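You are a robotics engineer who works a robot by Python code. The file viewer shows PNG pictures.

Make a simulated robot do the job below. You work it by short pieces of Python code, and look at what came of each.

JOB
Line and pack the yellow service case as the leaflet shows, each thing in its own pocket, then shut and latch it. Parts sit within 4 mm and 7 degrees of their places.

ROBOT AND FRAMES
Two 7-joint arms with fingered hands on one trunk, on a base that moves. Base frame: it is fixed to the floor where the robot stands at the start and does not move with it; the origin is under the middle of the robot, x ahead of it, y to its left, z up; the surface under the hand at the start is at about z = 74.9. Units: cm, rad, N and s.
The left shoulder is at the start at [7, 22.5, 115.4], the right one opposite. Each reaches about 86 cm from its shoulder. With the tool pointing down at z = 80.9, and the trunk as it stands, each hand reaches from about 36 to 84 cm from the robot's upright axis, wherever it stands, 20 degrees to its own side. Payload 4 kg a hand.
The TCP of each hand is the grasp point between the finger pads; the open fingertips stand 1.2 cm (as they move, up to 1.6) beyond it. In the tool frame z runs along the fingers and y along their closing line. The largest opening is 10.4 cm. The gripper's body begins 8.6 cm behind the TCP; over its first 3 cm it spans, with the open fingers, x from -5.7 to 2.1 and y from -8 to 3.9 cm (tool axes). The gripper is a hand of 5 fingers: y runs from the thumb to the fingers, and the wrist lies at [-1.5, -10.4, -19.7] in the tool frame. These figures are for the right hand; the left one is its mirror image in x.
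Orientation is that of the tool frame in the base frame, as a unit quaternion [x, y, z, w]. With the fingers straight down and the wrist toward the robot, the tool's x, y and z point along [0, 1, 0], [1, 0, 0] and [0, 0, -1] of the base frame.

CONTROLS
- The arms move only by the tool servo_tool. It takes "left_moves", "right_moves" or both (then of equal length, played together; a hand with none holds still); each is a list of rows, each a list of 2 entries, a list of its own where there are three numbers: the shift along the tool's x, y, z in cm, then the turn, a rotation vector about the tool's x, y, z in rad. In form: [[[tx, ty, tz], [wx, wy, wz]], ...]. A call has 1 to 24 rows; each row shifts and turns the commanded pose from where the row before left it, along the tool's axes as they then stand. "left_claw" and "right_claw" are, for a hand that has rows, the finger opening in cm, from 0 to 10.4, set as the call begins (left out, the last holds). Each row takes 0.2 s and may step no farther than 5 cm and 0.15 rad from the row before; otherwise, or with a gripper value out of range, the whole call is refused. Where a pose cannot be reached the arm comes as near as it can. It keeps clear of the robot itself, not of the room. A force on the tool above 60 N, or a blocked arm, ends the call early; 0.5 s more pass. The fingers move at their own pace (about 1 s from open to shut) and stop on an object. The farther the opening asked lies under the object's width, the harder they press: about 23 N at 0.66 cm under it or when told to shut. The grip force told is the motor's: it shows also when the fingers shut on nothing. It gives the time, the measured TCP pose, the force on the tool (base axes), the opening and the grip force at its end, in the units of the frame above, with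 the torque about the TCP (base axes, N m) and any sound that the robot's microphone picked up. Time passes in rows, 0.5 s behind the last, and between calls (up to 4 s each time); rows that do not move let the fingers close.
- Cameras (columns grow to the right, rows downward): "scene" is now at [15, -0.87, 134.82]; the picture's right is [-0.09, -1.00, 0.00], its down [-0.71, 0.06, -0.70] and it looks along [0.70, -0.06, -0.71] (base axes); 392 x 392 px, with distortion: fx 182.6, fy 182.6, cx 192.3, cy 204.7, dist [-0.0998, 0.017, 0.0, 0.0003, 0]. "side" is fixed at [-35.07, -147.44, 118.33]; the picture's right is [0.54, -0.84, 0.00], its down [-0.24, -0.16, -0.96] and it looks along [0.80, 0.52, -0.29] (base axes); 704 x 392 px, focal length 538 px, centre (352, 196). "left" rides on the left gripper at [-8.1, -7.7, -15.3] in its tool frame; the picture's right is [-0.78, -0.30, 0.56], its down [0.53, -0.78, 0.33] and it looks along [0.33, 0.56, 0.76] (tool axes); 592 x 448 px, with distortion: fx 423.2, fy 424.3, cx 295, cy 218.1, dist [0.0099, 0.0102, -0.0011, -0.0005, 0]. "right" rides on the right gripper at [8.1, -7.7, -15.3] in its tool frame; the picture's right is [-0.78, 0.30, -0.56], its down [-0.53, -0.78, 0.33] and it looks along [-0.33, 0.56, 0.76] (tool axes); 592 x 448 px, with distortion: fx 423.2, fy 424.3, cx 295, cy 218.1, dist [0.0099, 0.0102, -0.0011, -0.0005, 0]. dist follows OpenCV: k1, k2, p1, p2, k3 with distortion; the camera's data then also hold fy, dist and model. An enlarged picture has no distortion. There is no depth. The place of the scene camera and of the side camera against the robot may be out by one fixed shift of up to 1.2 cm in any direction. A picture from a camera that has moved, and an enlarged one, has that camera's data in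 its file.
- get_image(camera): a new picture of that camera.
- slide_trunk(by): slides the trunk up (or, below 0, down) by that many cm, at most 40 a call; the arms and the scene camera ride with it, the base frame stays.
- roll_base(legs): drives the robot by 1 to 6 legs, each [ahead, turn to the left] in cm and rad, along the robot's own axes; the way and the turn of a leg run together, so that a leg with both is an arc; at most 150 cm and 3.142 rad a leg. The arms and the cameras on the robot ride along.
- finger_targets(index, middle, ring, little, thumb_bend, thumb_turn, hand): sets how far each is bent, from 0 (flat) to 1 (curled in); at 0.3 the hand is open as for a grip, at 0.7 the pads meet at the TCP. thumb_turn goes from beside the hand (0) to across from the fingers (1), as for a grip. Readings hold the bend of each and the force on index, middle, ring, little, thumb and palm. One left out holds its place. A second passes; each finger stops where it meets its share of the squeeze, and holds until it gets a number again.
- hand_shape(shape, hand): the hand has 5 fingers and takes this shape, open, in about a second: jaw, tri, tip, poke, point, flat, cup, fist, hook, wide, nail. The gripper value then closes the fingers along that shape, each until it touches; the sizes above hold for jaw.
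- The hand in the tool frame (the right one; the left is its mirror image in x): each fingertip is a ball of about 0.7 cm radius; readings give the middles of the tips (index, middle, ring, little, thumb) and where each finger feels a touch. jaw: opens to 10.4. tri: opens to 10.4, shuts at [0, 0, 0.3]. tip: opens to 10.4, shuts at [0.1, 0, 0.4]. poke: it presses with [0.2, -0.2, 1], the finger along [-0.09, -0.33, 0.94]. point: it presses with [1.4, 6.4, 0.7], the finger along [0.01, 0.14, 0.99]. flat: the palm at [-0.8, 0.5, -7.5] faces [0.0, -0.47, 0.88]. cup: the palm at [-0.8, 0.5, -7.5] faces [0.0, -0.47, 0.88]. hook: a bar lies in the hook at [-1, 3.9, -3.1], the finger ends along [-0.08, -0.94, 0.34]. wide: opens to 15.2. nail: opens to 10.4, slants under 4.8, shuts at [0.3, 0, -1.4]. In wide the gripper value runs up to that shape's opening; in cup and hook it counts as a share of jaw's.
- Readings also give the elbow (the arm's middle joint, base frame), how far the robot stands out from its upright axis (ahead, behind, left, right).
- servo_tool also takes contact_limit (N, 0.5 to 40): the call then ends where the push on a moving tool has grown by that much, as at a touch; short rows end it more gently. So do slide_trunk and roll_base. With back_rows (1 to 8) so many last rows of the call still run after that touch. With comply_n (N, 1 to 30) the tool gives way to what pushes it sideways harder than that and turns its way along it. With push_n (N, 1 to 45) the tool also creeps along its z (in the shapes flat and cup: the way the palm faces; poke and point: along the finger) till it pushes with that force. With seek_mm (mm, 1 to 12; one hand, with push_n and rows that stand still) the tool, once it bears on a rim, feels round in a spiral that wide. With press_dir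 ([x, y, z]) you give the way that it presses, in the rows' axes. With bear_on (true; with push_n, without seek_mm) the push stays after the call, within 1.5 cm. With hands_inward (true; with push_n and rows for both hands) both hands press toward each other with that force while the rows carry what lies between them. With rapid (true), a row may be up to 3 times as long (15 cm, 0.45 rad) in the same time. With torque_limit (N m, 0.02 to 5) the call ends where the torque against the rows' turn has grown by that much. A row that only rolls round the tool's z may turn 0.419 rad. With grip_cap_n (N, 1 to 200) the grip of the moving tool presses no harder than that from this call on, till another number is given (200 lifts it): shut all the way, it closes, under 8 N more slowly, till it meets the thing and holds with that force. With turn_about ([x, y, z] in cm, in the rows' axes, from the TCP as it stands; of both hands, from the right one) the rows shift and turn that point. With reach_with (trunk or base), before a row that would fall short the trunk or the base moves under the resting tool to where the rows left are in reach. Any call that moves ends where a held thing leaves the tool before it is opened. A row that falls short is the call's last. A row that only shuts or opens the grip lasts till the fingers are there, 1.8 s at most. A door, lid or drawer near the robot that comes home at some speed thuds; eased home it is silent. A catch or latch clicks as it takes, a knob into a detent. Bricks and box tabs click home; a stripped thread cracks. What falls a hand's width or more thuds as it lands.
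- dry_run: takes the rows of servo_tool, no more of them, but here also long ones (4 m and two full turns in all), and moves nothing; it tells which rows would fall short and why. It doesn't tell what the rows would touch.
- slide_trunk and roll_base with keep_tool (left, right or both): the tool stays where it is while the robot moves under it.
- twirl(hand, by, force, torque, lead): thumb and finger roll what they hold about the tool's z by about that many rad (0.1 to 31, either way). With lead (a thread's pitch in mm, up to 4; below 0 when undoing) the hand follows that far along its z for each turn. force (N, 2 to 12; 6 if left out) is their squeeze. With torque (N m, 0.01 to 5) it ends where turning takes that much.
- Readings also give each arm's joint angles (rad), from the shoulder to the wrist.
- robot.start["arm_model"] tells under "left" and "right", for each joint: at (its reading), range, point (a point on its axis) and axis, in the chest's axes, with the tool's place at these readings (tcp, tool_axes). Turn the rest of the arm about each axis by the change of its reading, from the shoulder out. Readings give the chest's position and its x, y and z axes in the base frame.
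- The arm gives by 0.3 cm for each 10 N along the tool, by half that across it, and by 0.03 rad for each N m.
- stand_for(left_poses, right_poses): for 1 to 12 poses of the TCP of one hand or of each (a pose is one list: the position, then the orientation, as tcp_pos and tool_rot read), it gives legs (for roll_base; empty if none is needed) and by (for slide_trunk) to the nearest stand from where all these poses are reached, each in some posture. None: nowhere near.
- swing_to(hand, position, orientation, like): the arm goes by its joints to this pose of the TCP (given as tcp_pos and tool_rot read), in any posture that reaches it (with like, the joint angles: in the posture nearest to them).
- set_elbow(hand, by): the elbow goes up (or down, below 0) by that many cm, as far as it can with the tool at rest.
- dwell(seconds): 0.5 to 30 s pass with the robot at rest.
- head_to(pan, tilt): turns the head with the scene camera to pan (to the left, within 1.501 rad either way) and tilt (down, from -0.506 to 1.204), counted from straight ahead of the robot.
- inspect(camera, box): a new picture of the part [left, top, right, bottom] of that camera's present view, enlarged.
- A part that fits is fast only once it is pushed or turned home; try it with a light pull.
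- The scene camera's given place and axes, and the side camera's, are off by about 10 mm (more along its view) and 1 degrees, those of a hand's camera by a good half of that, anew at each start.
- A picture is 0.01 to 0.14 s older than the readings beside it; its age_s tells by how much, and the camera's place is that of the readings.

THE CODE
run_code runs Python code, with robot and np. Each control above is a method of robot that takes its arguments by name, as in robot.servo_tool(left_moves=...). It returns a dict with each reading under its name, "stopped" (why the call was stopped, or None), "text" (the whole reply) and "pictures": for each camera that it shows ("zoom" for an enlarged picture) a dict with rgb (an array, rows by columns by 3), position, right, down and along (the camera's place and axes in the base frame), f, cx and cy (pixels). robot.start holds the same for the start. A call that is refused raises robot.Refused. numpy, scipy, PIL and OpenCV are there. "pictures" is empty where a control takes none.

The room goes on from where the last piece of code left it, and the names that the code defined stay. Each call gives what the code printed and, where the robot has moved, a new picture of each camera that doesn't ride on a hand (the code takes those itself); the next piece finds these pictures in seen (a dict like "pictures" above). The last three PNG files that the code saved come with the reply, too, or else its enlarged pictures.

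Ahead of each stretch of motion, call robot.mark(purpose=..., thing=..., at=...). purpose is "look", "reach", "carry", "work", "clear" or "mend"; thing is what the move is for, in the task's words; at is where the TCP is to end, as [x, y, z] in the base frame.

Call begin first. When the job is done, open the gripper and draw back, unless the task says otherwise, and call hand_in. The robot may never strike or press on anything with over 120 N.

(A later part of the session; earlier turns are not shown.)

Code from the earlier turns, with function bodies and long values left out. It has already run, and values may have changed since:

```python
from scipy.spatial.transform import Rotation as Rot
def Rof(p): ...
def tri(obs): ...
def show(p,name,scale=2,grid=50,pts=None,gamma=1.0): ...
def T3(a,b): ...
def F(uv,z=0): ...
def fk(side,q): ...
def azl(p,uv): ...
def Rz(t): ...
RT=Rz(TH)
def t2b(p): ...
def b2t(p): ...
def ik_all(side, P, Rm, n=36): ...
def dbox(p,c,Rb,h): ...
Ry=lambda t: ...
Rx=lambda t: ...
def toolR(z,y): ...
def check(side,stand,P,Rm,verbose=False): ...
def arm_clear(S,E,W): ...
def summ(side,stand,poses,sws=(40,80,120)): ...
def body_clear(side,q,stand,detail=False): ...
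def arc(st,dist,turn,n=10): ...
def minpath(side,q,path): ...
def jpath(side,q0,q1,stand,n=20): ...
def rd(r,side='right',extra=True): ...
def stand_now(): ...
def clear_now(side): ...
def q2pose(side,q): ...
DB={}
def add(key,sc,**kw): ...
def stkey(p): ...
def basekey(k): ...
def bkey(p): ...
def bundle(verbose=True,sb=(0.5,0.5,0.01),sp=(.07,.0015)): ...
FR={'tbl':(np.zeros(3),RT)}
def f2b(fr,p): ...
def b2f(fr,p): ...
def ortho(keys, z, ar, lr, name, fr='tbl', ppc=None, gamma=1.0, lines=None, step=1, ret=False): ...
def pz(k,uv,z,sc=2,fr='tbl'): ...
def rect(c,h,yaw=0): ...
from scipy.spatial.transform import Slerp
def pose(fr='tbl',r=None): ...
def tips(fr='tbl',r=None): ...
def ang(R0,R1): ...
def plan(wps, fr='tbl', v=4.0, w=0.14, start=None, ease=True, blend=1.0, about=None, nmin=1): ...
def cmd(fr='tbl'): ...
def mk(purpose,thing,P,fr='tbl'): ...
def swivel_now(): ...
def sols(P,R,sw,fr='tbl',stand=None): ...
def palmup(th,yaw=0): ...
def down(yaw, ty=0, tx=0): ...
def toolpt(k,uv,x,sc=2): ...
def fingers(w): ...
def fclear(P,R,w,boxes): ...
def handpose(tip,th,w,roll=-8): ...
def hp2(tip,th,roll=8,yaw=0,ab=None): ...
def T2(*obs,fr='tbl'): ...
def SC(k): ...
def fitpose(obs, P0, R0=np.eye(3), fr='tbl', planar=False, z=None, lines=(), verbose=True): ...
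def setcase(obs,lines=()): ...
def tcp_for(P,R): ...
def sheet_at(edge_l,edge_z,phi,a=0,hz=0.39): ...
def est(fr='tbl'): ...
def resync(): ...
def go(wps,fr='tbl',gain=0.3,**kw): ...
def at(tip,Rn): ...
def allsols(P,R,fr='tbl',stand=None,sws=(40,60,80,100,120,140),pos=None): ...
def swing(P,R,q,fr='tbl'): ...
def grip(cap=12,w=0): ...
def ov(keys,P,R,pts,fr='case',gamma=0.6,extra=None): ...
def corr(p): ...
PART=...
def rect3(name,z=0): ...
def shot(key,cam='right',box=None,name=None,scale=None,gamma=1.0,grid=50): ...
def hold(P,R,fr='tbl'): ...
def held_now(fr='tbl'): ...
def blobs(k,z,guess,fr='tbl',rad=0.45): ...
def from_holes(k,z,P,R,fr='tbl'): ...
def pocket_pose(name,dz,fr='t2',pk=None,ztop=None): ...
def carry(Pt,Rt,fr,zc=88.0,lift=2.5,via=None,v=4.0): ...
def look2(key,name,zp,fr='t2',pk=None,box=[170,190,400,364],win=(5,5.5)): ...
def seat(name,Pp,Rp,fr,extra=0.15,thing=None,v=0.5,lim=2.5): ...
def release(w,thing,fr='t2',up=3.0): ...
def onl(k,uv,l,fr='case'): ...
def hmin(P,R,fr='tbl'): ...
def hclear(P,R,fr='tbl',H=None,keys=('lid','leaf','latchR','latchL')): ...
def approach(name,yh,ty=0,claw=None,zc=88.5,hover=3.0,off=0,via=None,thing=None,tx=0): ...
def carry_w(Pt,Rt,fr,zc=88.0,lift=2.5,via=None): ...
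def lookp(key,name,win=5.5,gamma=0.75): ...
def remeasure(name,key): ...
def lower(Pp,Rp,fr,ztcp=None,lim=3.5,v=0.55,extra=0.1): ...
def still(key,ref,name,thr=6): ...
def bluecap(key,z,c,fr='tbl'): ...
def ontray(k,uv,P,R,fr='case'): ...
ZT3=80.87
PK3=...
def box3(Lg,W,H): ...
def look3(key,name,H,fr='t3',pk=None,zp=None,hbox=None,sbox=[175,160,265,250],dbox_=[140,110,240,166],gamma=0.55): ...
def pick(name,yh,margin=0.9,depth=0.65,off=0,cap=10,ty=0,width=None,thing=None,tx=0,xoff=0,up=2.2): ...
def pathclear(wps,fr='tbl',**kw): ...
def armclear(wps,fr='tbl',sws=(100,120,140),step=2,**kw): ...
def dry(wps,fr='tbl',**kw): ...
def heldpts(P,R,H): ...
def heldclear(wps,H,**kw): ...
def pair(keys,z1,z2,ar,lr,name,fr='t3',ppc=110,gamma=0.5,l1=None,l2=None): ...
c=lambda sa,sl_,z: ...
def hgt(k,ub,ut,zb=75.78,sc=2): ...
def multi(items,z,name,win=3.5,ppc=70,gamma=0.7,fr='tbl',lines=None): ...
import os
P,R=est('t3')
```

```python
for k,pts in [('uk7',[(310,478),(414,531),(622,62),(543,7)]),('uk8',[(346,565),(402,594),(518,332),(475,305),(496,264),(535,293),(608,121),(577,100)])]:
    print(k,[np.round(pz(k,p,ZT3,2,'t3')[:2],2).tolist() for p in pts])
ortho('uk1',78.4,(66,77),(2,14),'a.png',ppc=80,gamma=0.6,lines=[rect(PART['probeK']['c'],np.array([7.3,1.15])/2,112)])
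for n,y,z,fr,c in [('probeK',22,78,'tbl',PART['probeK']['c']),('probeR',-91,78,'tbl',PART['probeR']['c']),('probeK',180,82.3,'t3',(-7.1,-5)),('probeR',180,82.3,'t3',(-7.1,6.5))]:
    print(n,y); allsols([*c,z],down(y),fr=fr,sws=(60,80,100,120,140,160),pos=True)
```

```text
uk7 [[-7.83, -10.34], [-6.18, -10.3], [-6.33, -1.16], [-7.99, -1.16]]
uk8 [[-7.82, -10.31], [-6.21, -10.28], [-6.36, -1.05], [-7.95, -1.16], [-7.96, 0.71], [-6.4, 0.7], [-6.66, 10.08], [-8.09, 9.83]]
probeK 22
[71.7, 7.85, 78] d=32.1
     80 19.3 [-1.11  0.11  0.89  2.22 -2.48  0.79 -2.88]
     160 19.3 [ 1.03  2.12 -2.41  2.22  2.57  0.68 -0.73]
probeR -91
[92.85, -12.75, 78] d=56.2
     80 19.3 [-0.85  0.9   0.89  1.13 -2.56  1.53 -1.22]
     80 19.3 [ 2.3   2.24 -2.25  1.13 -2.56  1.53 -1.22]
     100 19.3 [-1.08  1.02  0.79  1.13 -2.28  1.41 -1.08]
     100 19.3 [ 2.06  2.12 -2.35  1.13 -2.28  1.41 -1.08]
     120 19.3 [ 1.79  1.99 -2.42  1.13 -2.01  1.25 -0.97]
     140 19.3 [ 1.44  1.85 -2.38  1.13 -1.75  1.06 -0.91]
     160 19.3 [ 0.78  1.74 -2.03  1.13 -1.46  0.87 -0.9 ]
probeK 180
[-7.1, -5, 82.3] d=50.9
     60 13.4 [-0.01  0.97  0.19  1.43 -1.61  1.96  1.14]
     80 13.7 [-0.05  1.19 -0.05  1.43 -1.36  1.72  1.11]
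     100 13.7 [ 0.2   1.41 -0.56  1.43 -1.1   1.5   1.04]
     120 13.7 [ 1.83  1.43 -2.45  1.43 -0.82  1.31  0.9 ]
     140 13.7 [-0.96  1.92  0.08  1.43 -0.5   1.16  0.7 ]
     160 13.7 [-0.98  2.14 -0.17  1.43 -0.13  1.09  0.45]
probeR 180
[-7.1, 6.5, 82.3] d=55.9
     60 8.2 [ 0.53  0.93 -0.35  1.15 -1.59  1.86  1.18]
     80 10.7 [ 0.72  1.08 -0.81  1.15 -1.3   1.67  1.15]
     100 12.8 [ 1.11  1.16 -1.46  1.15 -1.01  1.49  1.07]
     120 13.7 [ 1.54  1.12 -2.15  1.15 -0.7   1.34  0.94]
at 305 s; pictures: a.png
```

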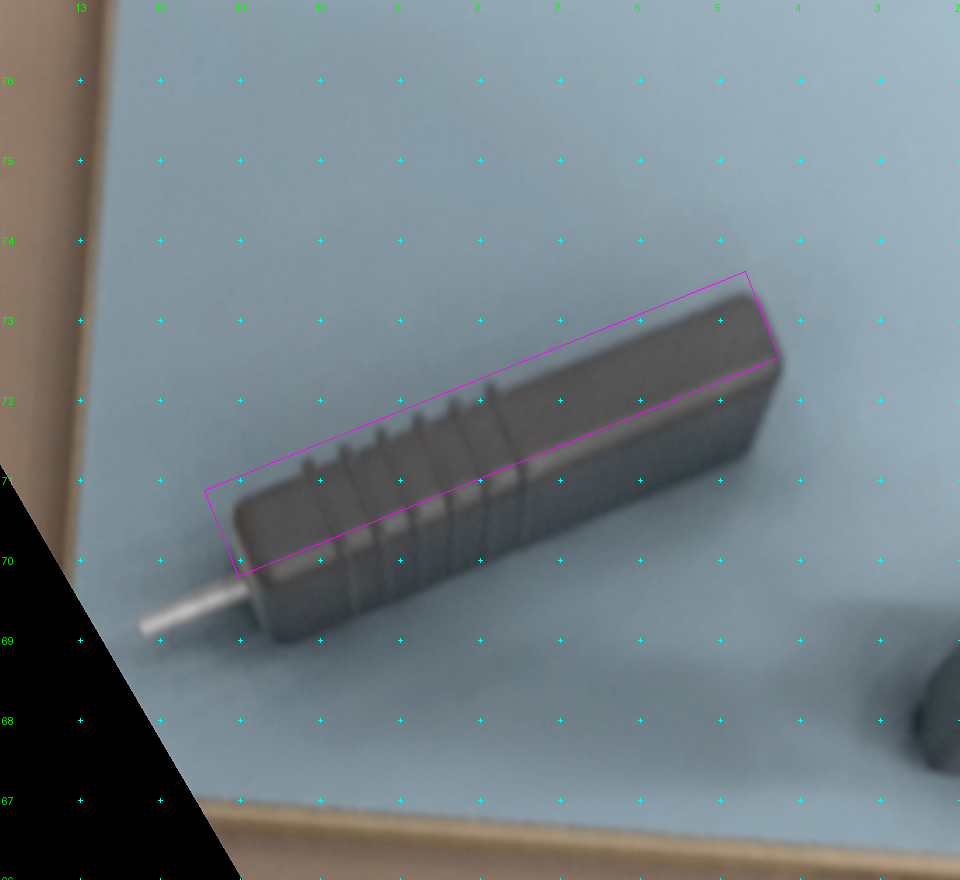

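```python
PART['probeK'].update(c=(71.52,7.7),hd=112.2,L=7.15,top=78.4)
PK3['probeK']=(-7.08,-5.73,1.65,9.2); PK3['probeR']=(-7.27,5.33,1.6,9.2)
R=down(22.2,-10); ax=Rz(np.radians(112.2))@[1,0,0]; Pg=np.array([71.52,7.7,78.3])+2.5*ax; print(Pg)
for dz in (0,3.3): allsols(Pg+[0,0,dz],R,sws=(60,80,120,140,150,160,170))
P,R0=est(); sl=Slerp([0,1],Rot.from_matrix([R0,R])); Pe=Pg+[0,0,3.3]
w=[([P[0],P[1]-0.7,87],R0),([76,15.5,86.5],sl(0.5).as_matrix()),([Pe[0]+0.7,Pe[1]+0.3,Pe[2]+1.7],R),(Pe,R)]
rows,ps=plan(w+[(Pg,R)],start=est(),v=[2.5,3,3,2,1.5]); print(len(rows),robot.dry_run(right_moves=rows)['text']); print(pathclear(w))
```

```text
[70.58 10.01 78.3 ]
[70.58 10.01 78.3 ] d=28.6
     60 17.6 [-0.89 -0.04  0.87  2.34  0.34 -1.03  0.17]
     80 17.6 [-1.11  0.17  0.73  2.34  0.24 -0.93  0.55]
     140 17.6 [ 1.37  2.2  -2.53  2.34 -0.22 -0.92  1.81]
     150 17.6 [ 1.2   2.08 -2.47  2.34 -0.28 -0.96  2.01]
     160 17.6 [ 0.95  1.96 -2.33  2.34 -0.33 -1.01  2.2 ]
     160 17.6 [ 0.95  1.96 -2.33  2.34  2.81  1.01 -0.94]
     170 17.6 [ 0.58  1.87 -2.05  2.34 -0.36 -1.06  2.38]
     170 17.6 [ 0.58  1.87 -2.05  2.34  2.78  1.06 -0.76]
[70.58 10.01 81.6 ] d=26.2
     60 17.7 [-0.91 -0.02  0.93  2.43  0.4  -1.12  0.18]
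     60 17.7 [-0.91 -0.02  0.93  2.43 -2.74  1.12 -2.96]
     120 17.7 [ 1.52  2.49 -2.43  2.43  0.02 -0.88  1.37]
     140 17.7 [ 1.22  2.25 -2.37  2.43 -0.16 -0.9   1.8 ]
     150 17.7 [ 1.02  2.14 -2.28  2.43 -0.24 -0.93  2.  ]
     160 17.7 [ 0.77  2.05 -2.13  2.43 -0.3  -0.98  2.2 ]
     170 17.7 [ 0.43  1.98 -1.9   2.43 -0.35 -1.03  2.39]
     170 17.7 [ 0.43  1.98 -1.9   2.43  2.79  1.03 -0.75]
13 every row is in reach
right fingertips at the last pose, as now bent (base frame): [[71.7, -14.0, 77.7], [69.4, -13.9, 83.2], [69.3, -15.5, 84.1], [69.3, -16.5, 85.0], [68.3, -14.1, 77.9]]
(10, {'lid': (12.4, 5), 'leaf': (9.1, 6), 'latchR': (22.4, 4), 'latchL': (28.5, 4)})
at 305 s; pictures: scene, side
```

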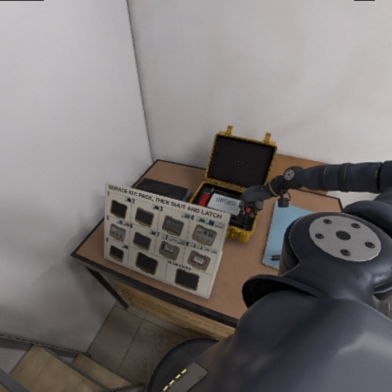

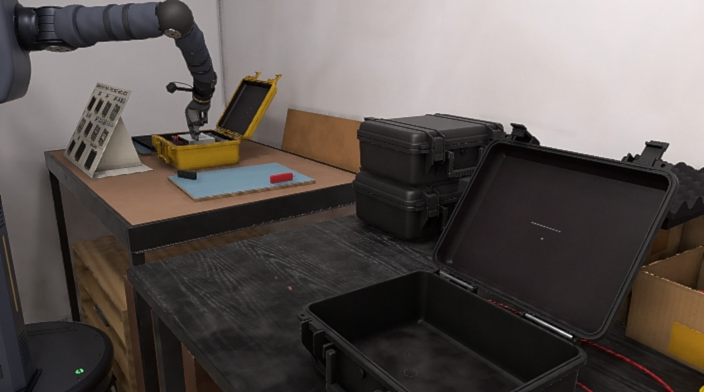

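```python
mk('reach','black probe',Pg)
r=go(w,claw=2.7,v=[2.5,3,3,2]); print(swivel_now())
lookp('pk1','probeK',win=5); shot('pk1d','side',box=[160,150,230,195],name='c.png',gamma=0.7)
```

```text
t 307.7 stop None | tcp [ 69.92 -14.05  81.46] tbl [70.62  9.97 81.46] F [0.5, 0.3, -1.2] T [-0.02, 0.01, 0.01] w 2.9 gf 0.1
   q [0.117, 1.948, -1.672, 2.423, -0.396, -1.077, 2.538] elb [ 71.1    2.09 129.51] chest [24.56, 10.66, 119.5] ff [0.0, 0.1, 0.1, 0.1, 0.1, 0.0] clear {'leaf': (17.8, 9.4), 'table': (22.9, 5.5), 'case': (21.6, 7.1)}
   rows 11 tbl [70.62  9.97 81.46] err [ 0.04 -0.04 -0.14] rot err [0.27 0.02 0.05]
(178.18812278494417, 26.31103156109036)
at 308 s; pictures: scene, side, a.png, b.png, c.png
```

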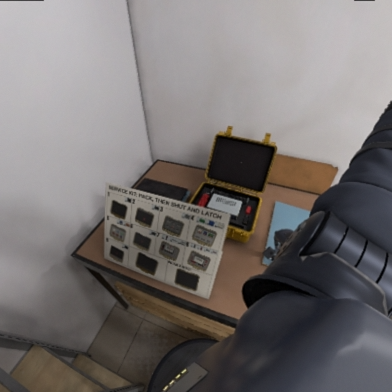

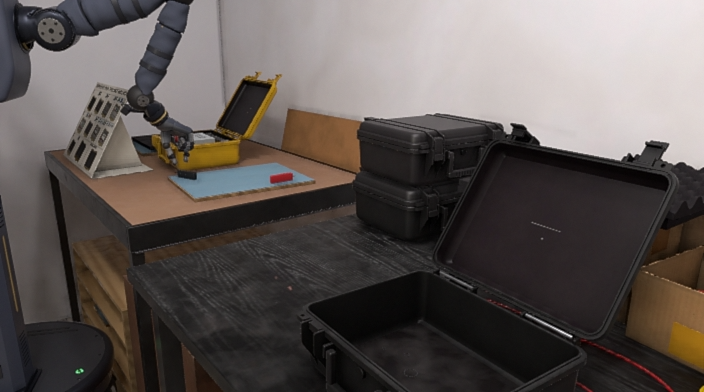

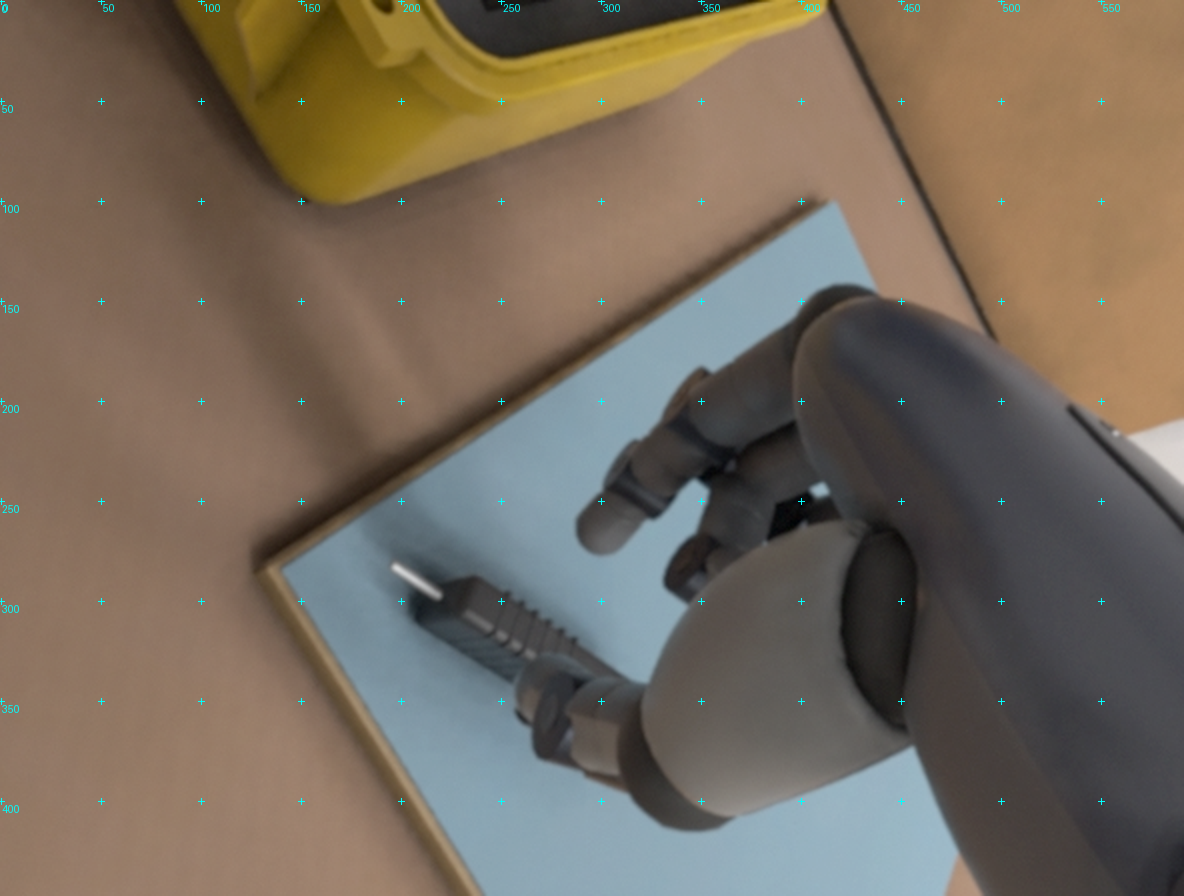

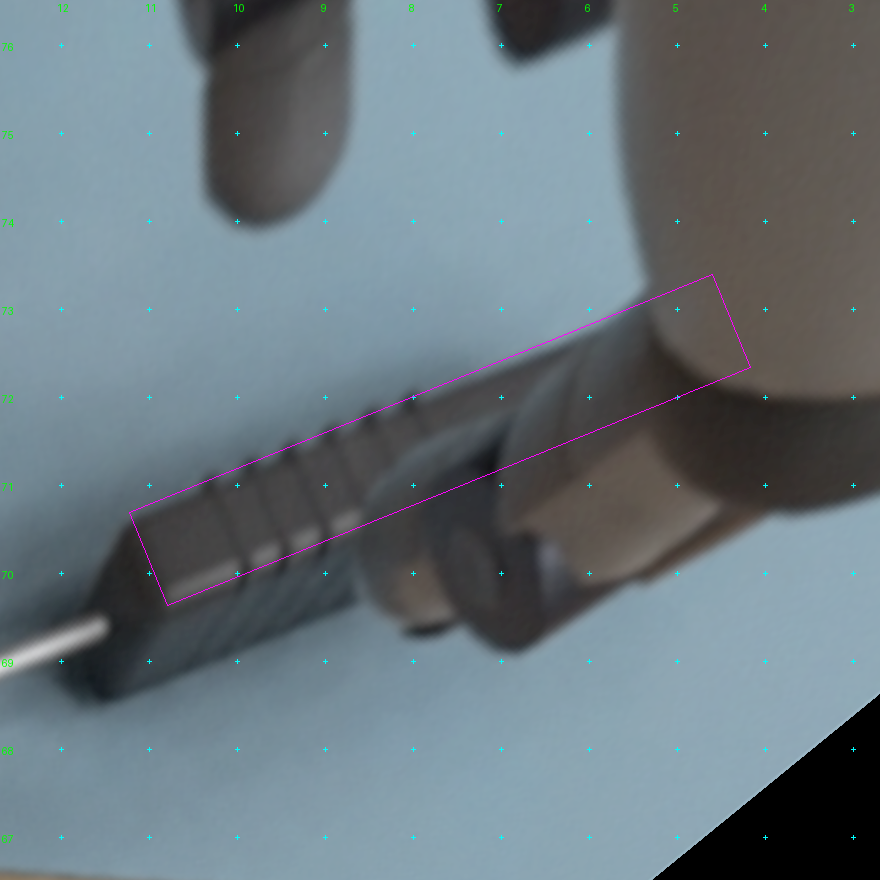

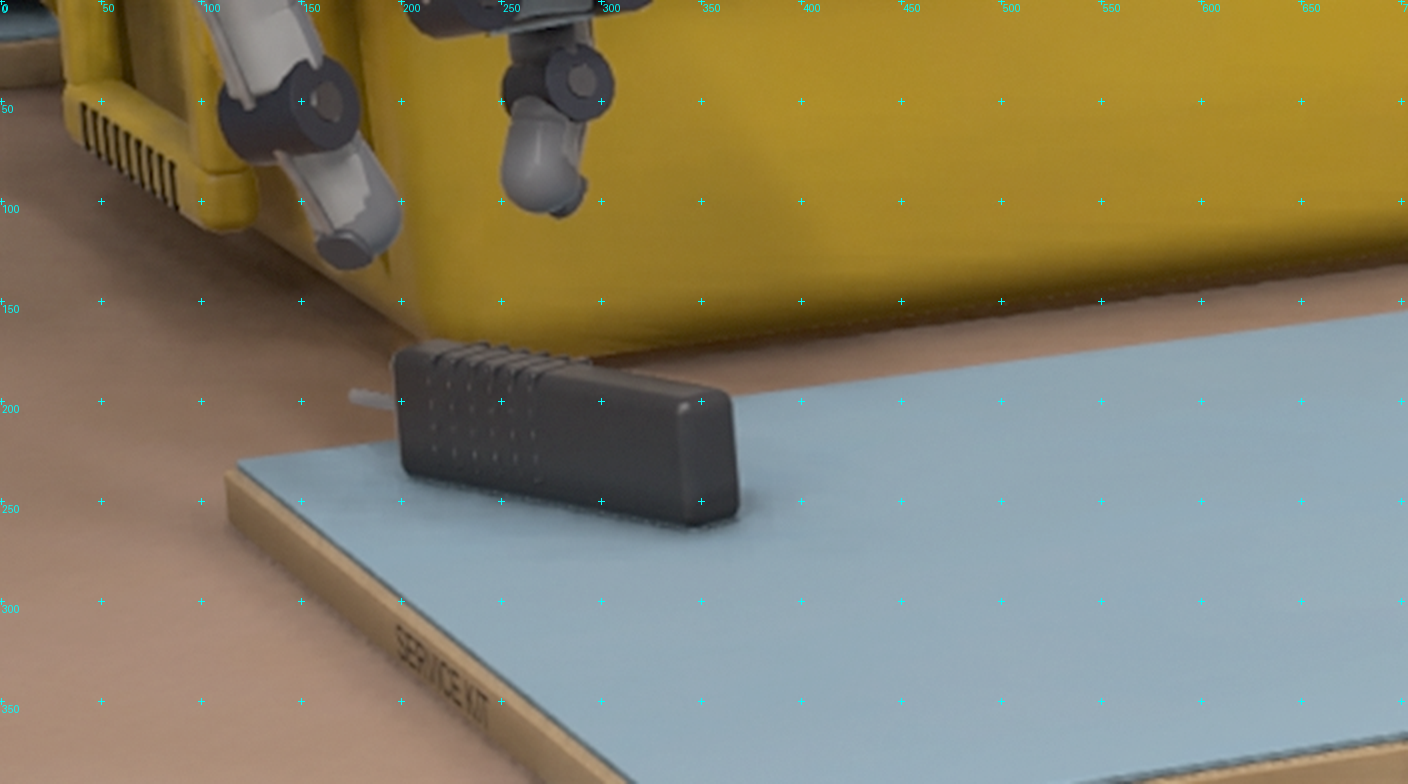

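```python
PART['probeK'].update(c=(71.46,7.7))
Rg=down(22.2,-10); Pg=np.array([71.46,7.7,78.25])+2.5*ax
def probe_carry(Pg,Rg,Pe,Re):
    k=Rg.T; 
    Ra=Rz(np.radians(20))@Rg; Rb=Rz(np.radians(85))@Rg
    return [(Pg+[0.2,0,2.5],Rg),(np.array([75.0,11.5,85.5]),Ra),(np.array([78.0,18,88.0]),Rb),(np.array([Pe[0],Pe[1]-0.3,87.3]),Re),(Pe,Re)]
Pe=b2t(f2b('t3',[-7.05,-7.43,83.9])); Re=RT.T@FR['t3'][1]@down(180.9,-10); print(Pe)
wc=probe_carry(Pg,Rg,Pe,Re)
rows,ps=plan([(Pg,Rg)]+wc,start=est(),v=[5,2.5,4,4,4,2.2],w=0.148); print(len(rows)); 
rows,ps=plan([(Pg,Rg)]+wc,start=est(),v=[5,5,5,5,5,5],w=0.2,ease=False); print(len(rows),robot.dry_run(right_moves=rows)['text'])
print(pathclear([(Pg,Rg)]+wc))
```

```text
[77.79 26.92 83.9 ]
23
16 every row is in reach
right fingertips at the last pose, as now bent (base frame): [[80.4, 0.4, 83.5], [82.7, -0.6, 88.6], [83.5, 0.7, 89.7], [84.0, 1.6, 90.6], [84.3, -1.1, 83.6]]
(23, {'lid': (13.2, 3), 'leaf': (9.3, 6), 'latchR': (21.1, 7), 'latchL': (25.7, 7)})
at 308 s; pictures: scene, side
```

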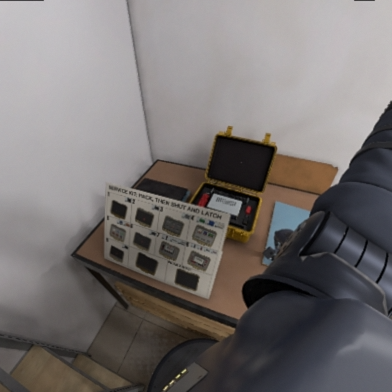

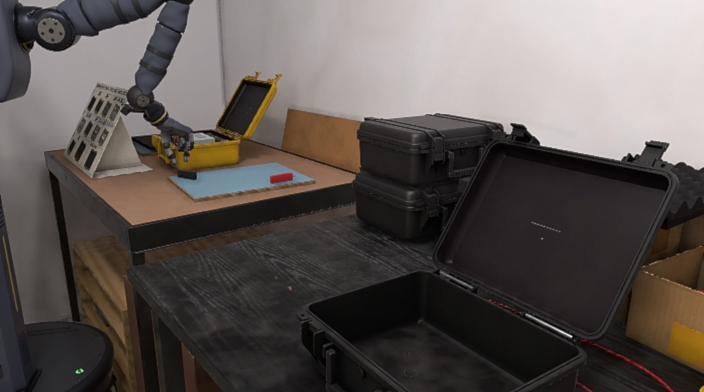

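```python
ok=pick('probeK',22.2,margin=1.55,depth=0.48,off=2.45,cap=12,ty=-10,thing='black probe',up=1.8)
shot('pk2',box=[150,180,400,400],name='a.png',gamma=0.6); shot('pk2d','side',box=[160,150,230,195],name='b.png',gamma=0.7)
```

```text
t 309.6 stop None | tcp [ 69.76 -13.99  78.  ] tbl [70.45  9.98 78.  ] F [0.9, 0.2, -0.6] T [-0.01, -0.02, 0.0] w 2.9 gf 0.0
   rows 5 tbl [70.45  9.98 78.  ] err [-0.07 -0.05 -0.24] rot err [0.16 0.07 0.13]
t 311.3 stop None | tcp [ 69.89 -13.95  78.02] tbl [70.56 10.06 78.02] F [0.0, -1.0, 1.0] T [-0.06, 0.0, 0.0] w 1.03 gf 11.9
   q [0.119, 1.82, -1.684, 2.334, -0.394, -1.117, 2.536] elb [ 72.33   1.77 125.53] chest [24.55, 10.66, 119.5] ff [10.2, 0.0, 0.1, 0.1, 10.2, 0.0] clear {'leaf': (17.7, 9.4), 'table': (19.3, 1.9), 'case': (19.3, 7.1)}
   right_touch [[0.02, 0.64, 0.41], None, None, None, [-0.06, -0.64, 0.33]]
   tips [[0.08, 0.99, 0.43], [-0.71, -0.31, -5.16], [-2.49, -0.65, -6.0], [-3.52, -0.72, -6.57], [-0.05, -1.27, 0.27]]
at 311 s; pictures: scene, side, a.png, b.png
```

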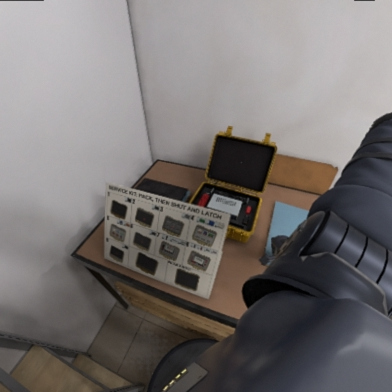

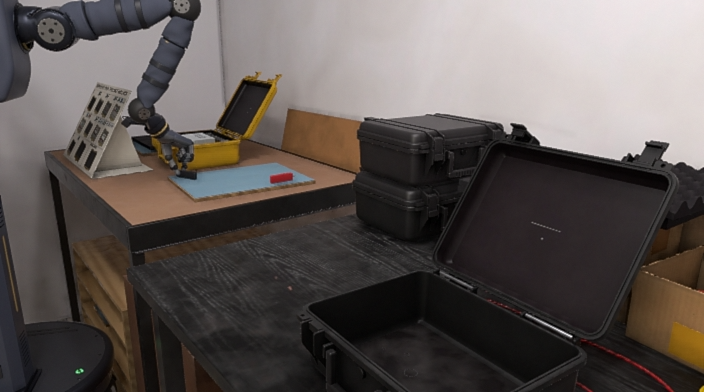

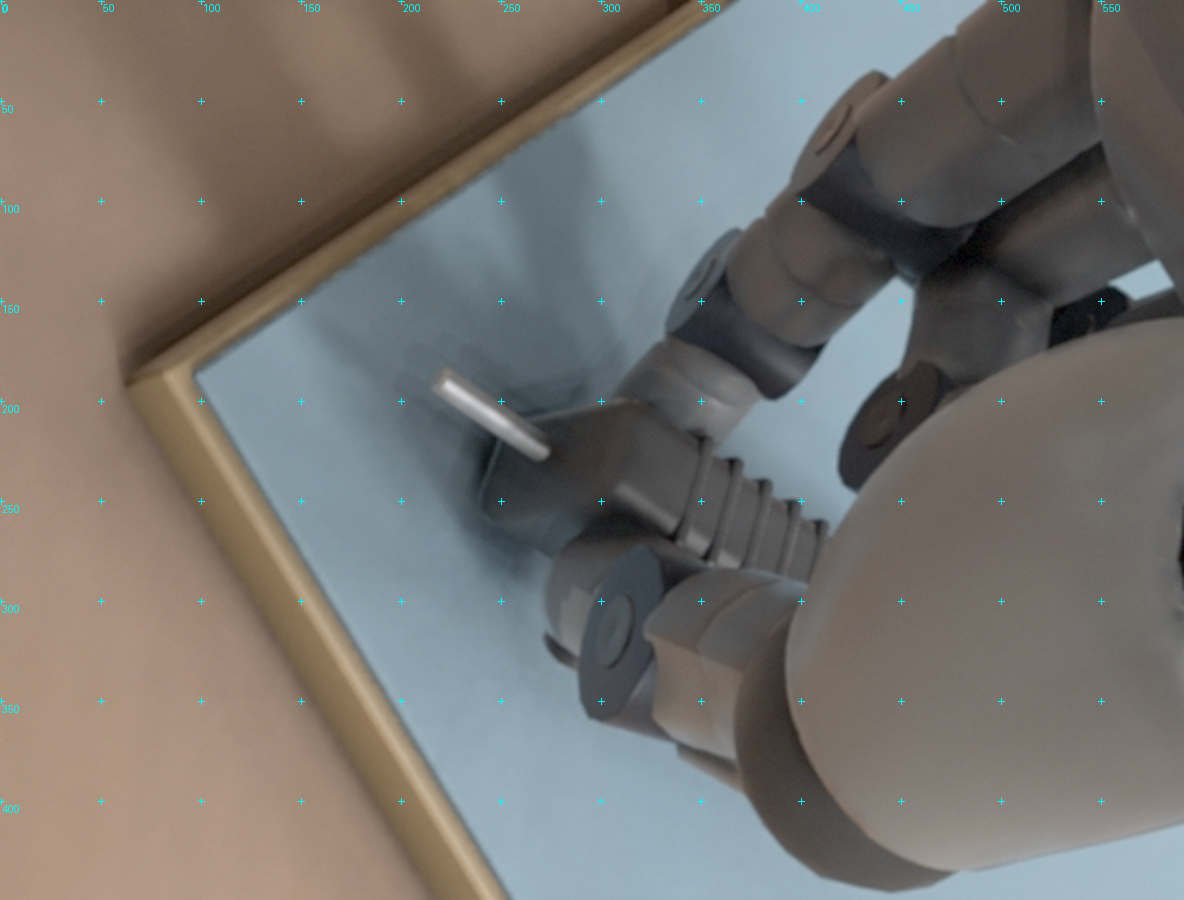

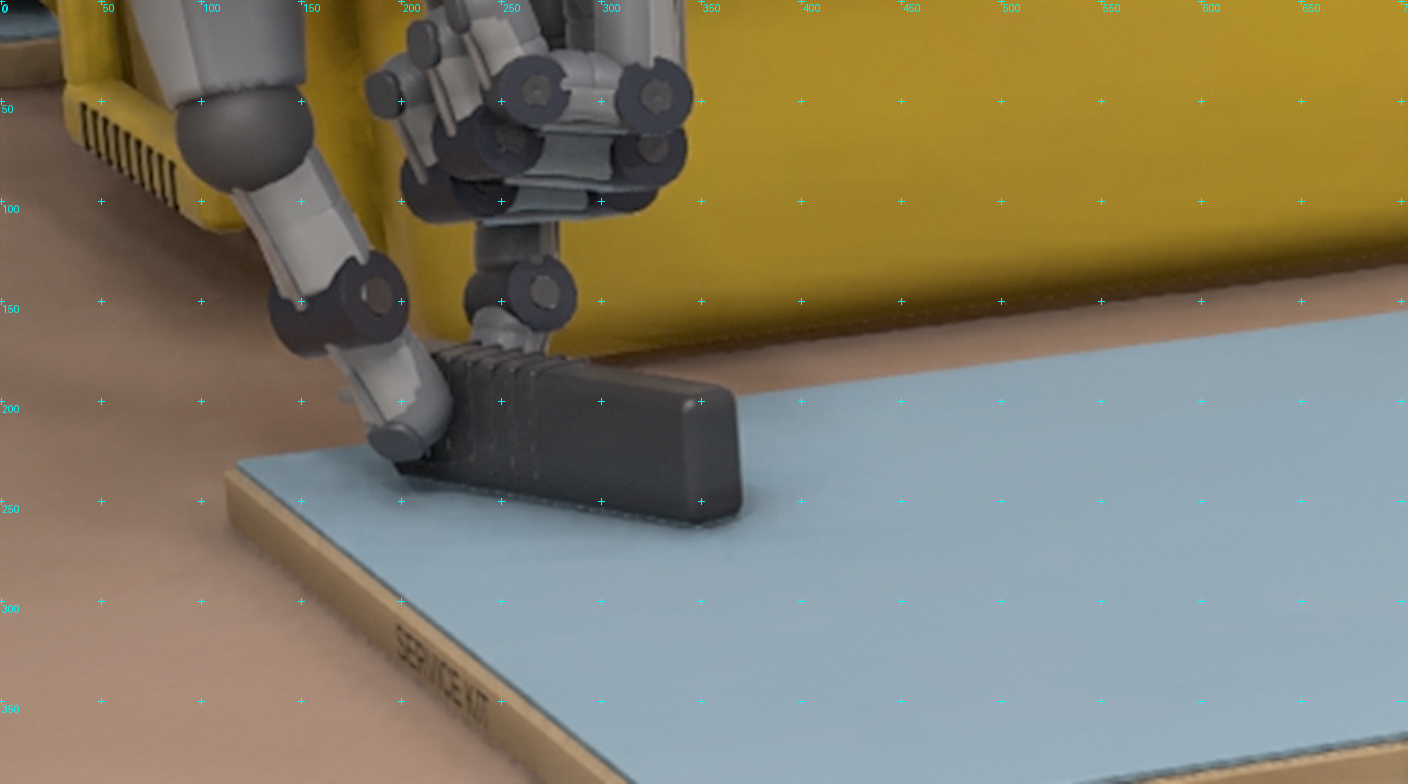

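```python
Pg,Rg=est()
# body centre in the tray: rear end 0.22 from the pocket's left end
def probe_target(name,z):
    a,l,_,Lp=PK3[name]; return np.array([a,l,z])+Rz(np.radians(0.9))@[0,0.8,0], Rz(np.radians(-90+0.9-90))
Pp,Rp=probe_target('probeK',ZT3+0.6+2.3); Pt,Rt=tcp_for(Pp,Rp); print(Pp,Pt)
Pe=b2t(f2b('t3',Pt)); Re=RT.T@FR['t3'][1]@Rt
wc=probe_carry(Pg,Rg,Pe,Re)
mk('carry','black probe',Pt-[0,0,1.3],'t3')
if dry(wc[:2],v=[2.5,4]):
    r=go(wc[:2],v=[2.5,4]); print(swivel_now())
    shot('pk3',box=[150,180,400,400],name='a.png',gamma=0.6); shot('pk3d','side',box=[160,115,230,160],name='b.png',gamma=0.7)
    dry(wc[2:],v=[4,4,2.2],w=0.148); heldclear(wc[2:],2.3)
```

```text
[-7.09 -4.93 83.77] [-7.03 -7.43 83.54]
5 every row is in reach

t 312.8 stop None | tcp [ 74.59 -14.09  85.33] tbl [75.04 11.49 85.33] F [-0.4, -0.4, -0.2] T [0.01, 0.03, 0.01] w 1.06 gf 12.2
   q [0.115, 2.152, -1.621, 2.33, -0.724, -0.731, 2.567] elb [ 68.29   2.19 135.66] chest [24.58, 10.67, 119.46] ff [11.0, 0.1, 0.0, 0.1, 11.1, 0.0] clear {'table': (26.6, 9.2), 'case': (23.4, 6.0)}
   right_touch [[0.06, 0.61, 0.41], None, None, None, [0.0, -0.66, 0.26]]
   rows 5 tbl [75.04 11.49 85.33] err [ 0.04 -0.01 -0.17] rot err [-0.21  0.21  0.23]
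(175.18001088751038, 28.995612107120394)
19 every row is in reach

[(19.9, 7.7), (19.1, 7.3), (17.6, 6.6), (16.2, 5.9), (14.9, 5.2), (13.8, 4.6), (13.0, 4.1), (12.5, 2.9), (12.1, 2.3), (12.1, 2.3), (12.4, 2.3), (12.9, 2.2), (13.5, 2.2), (14.2, 2.1), (15.0, 2.0), (15.8, 1.9), (16.6, 1.9), (17.4, 1.4), (17.9, -0.1), (17.9, -2.0)]
at 313 s; pictures: scene, side, a.png, b.png
```

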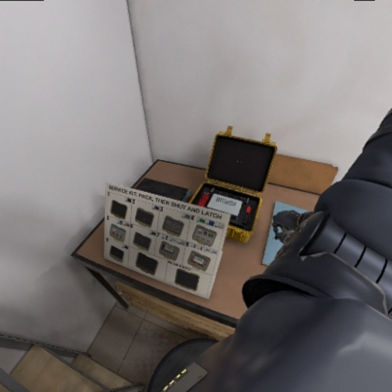

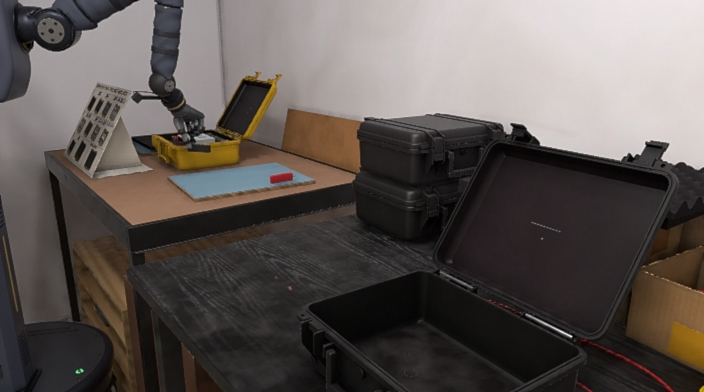

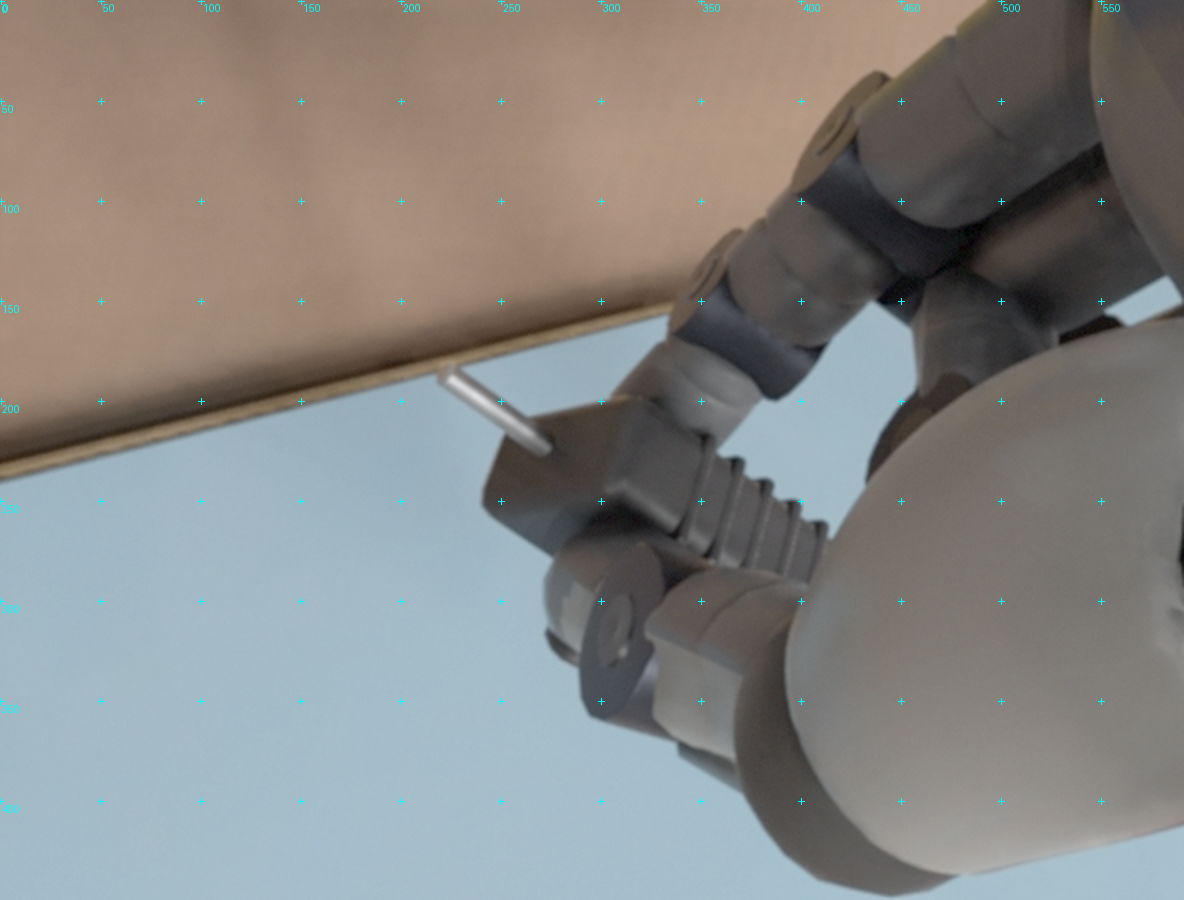

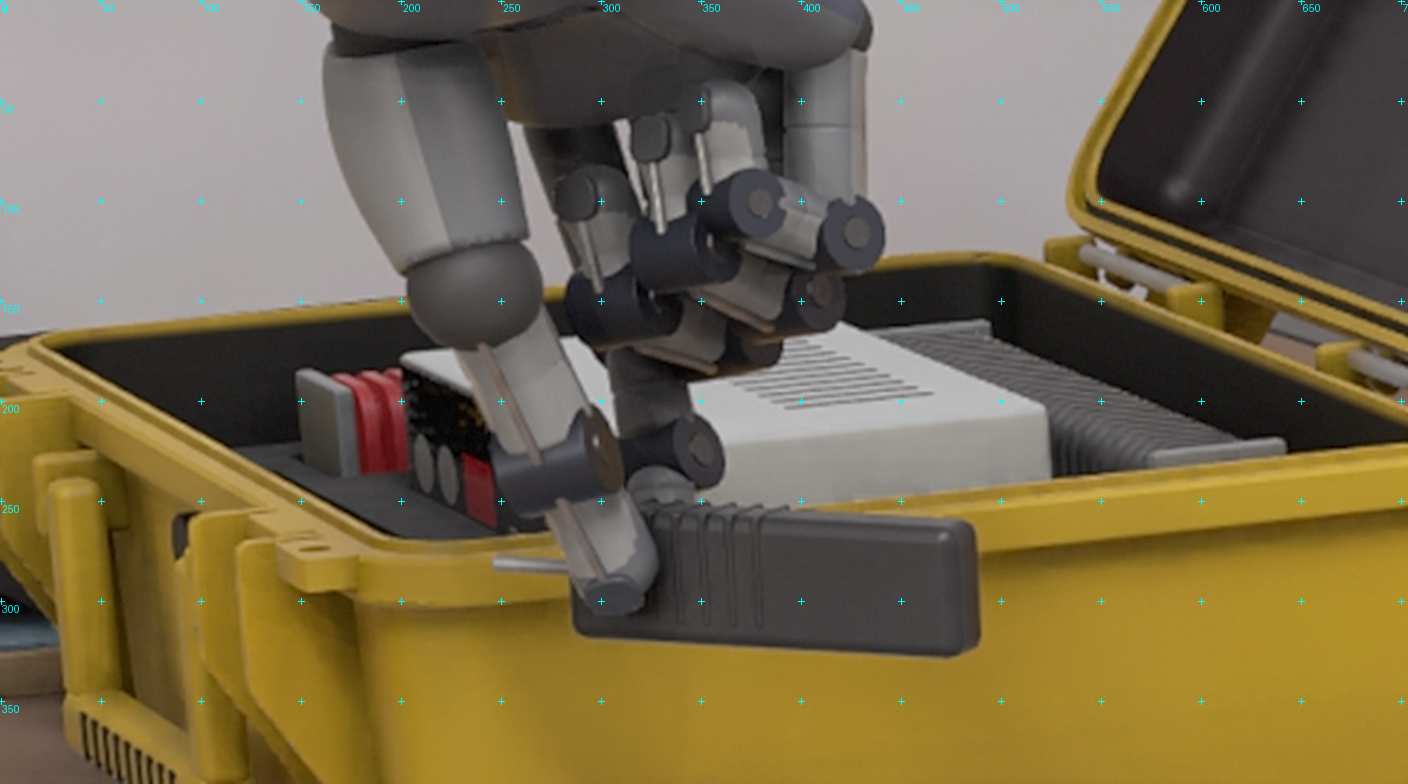

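```python
wc2=wc[2:-1]+[(wc[-1][0]+[0,0,0.15],wc[-1][1])]
r=go(wc2,v=[4,4,2.2],w=0.148); print(swivel_now())
look3('pk4','probeK',2.2,hbox=[130,150,430,400],sbox=[215,198,255,238],dbox_=[165,110,225,150],gamma=0.45)
```

```text
t 317.4 stop None | tcp [82.4  -0.42 83.9 ] tbl [77.86 26.97 83.9 ] F [-0.5, -0.9, -0.1] T [0.0, -0.02, 0.01] w 1.06 gf 12.2
   q [-1.065, 2.443, -0.627, 1.539, -2.536, -1.161, 2.876] elb [ 71.89  27.35 130.05] chest [24.55, 10.65, 119.51] ff [10.9, 0.1, 0.1, 0.0, 11.0, 0.0] clear {'table': (25.1, 7.7), 'case': (16.6, -0.8)}
   right_touch [[0.07, 0.66, 0.37], None, None, None, [0.01, -0.67, 0.17]]
   rows 19 tbl [77.86 26.97 83.9 ] err [0.05 0.06 0.21] rot err [ 0.07 -0.1  -0.1 ]
(-163.9671405733365, 48.77618459433298)
held [-7.08 -4.91 83.98] [   0.05    0.03 -179.13]
at 317 s; pictures: scene, side, a.png, b.png, c.png
```

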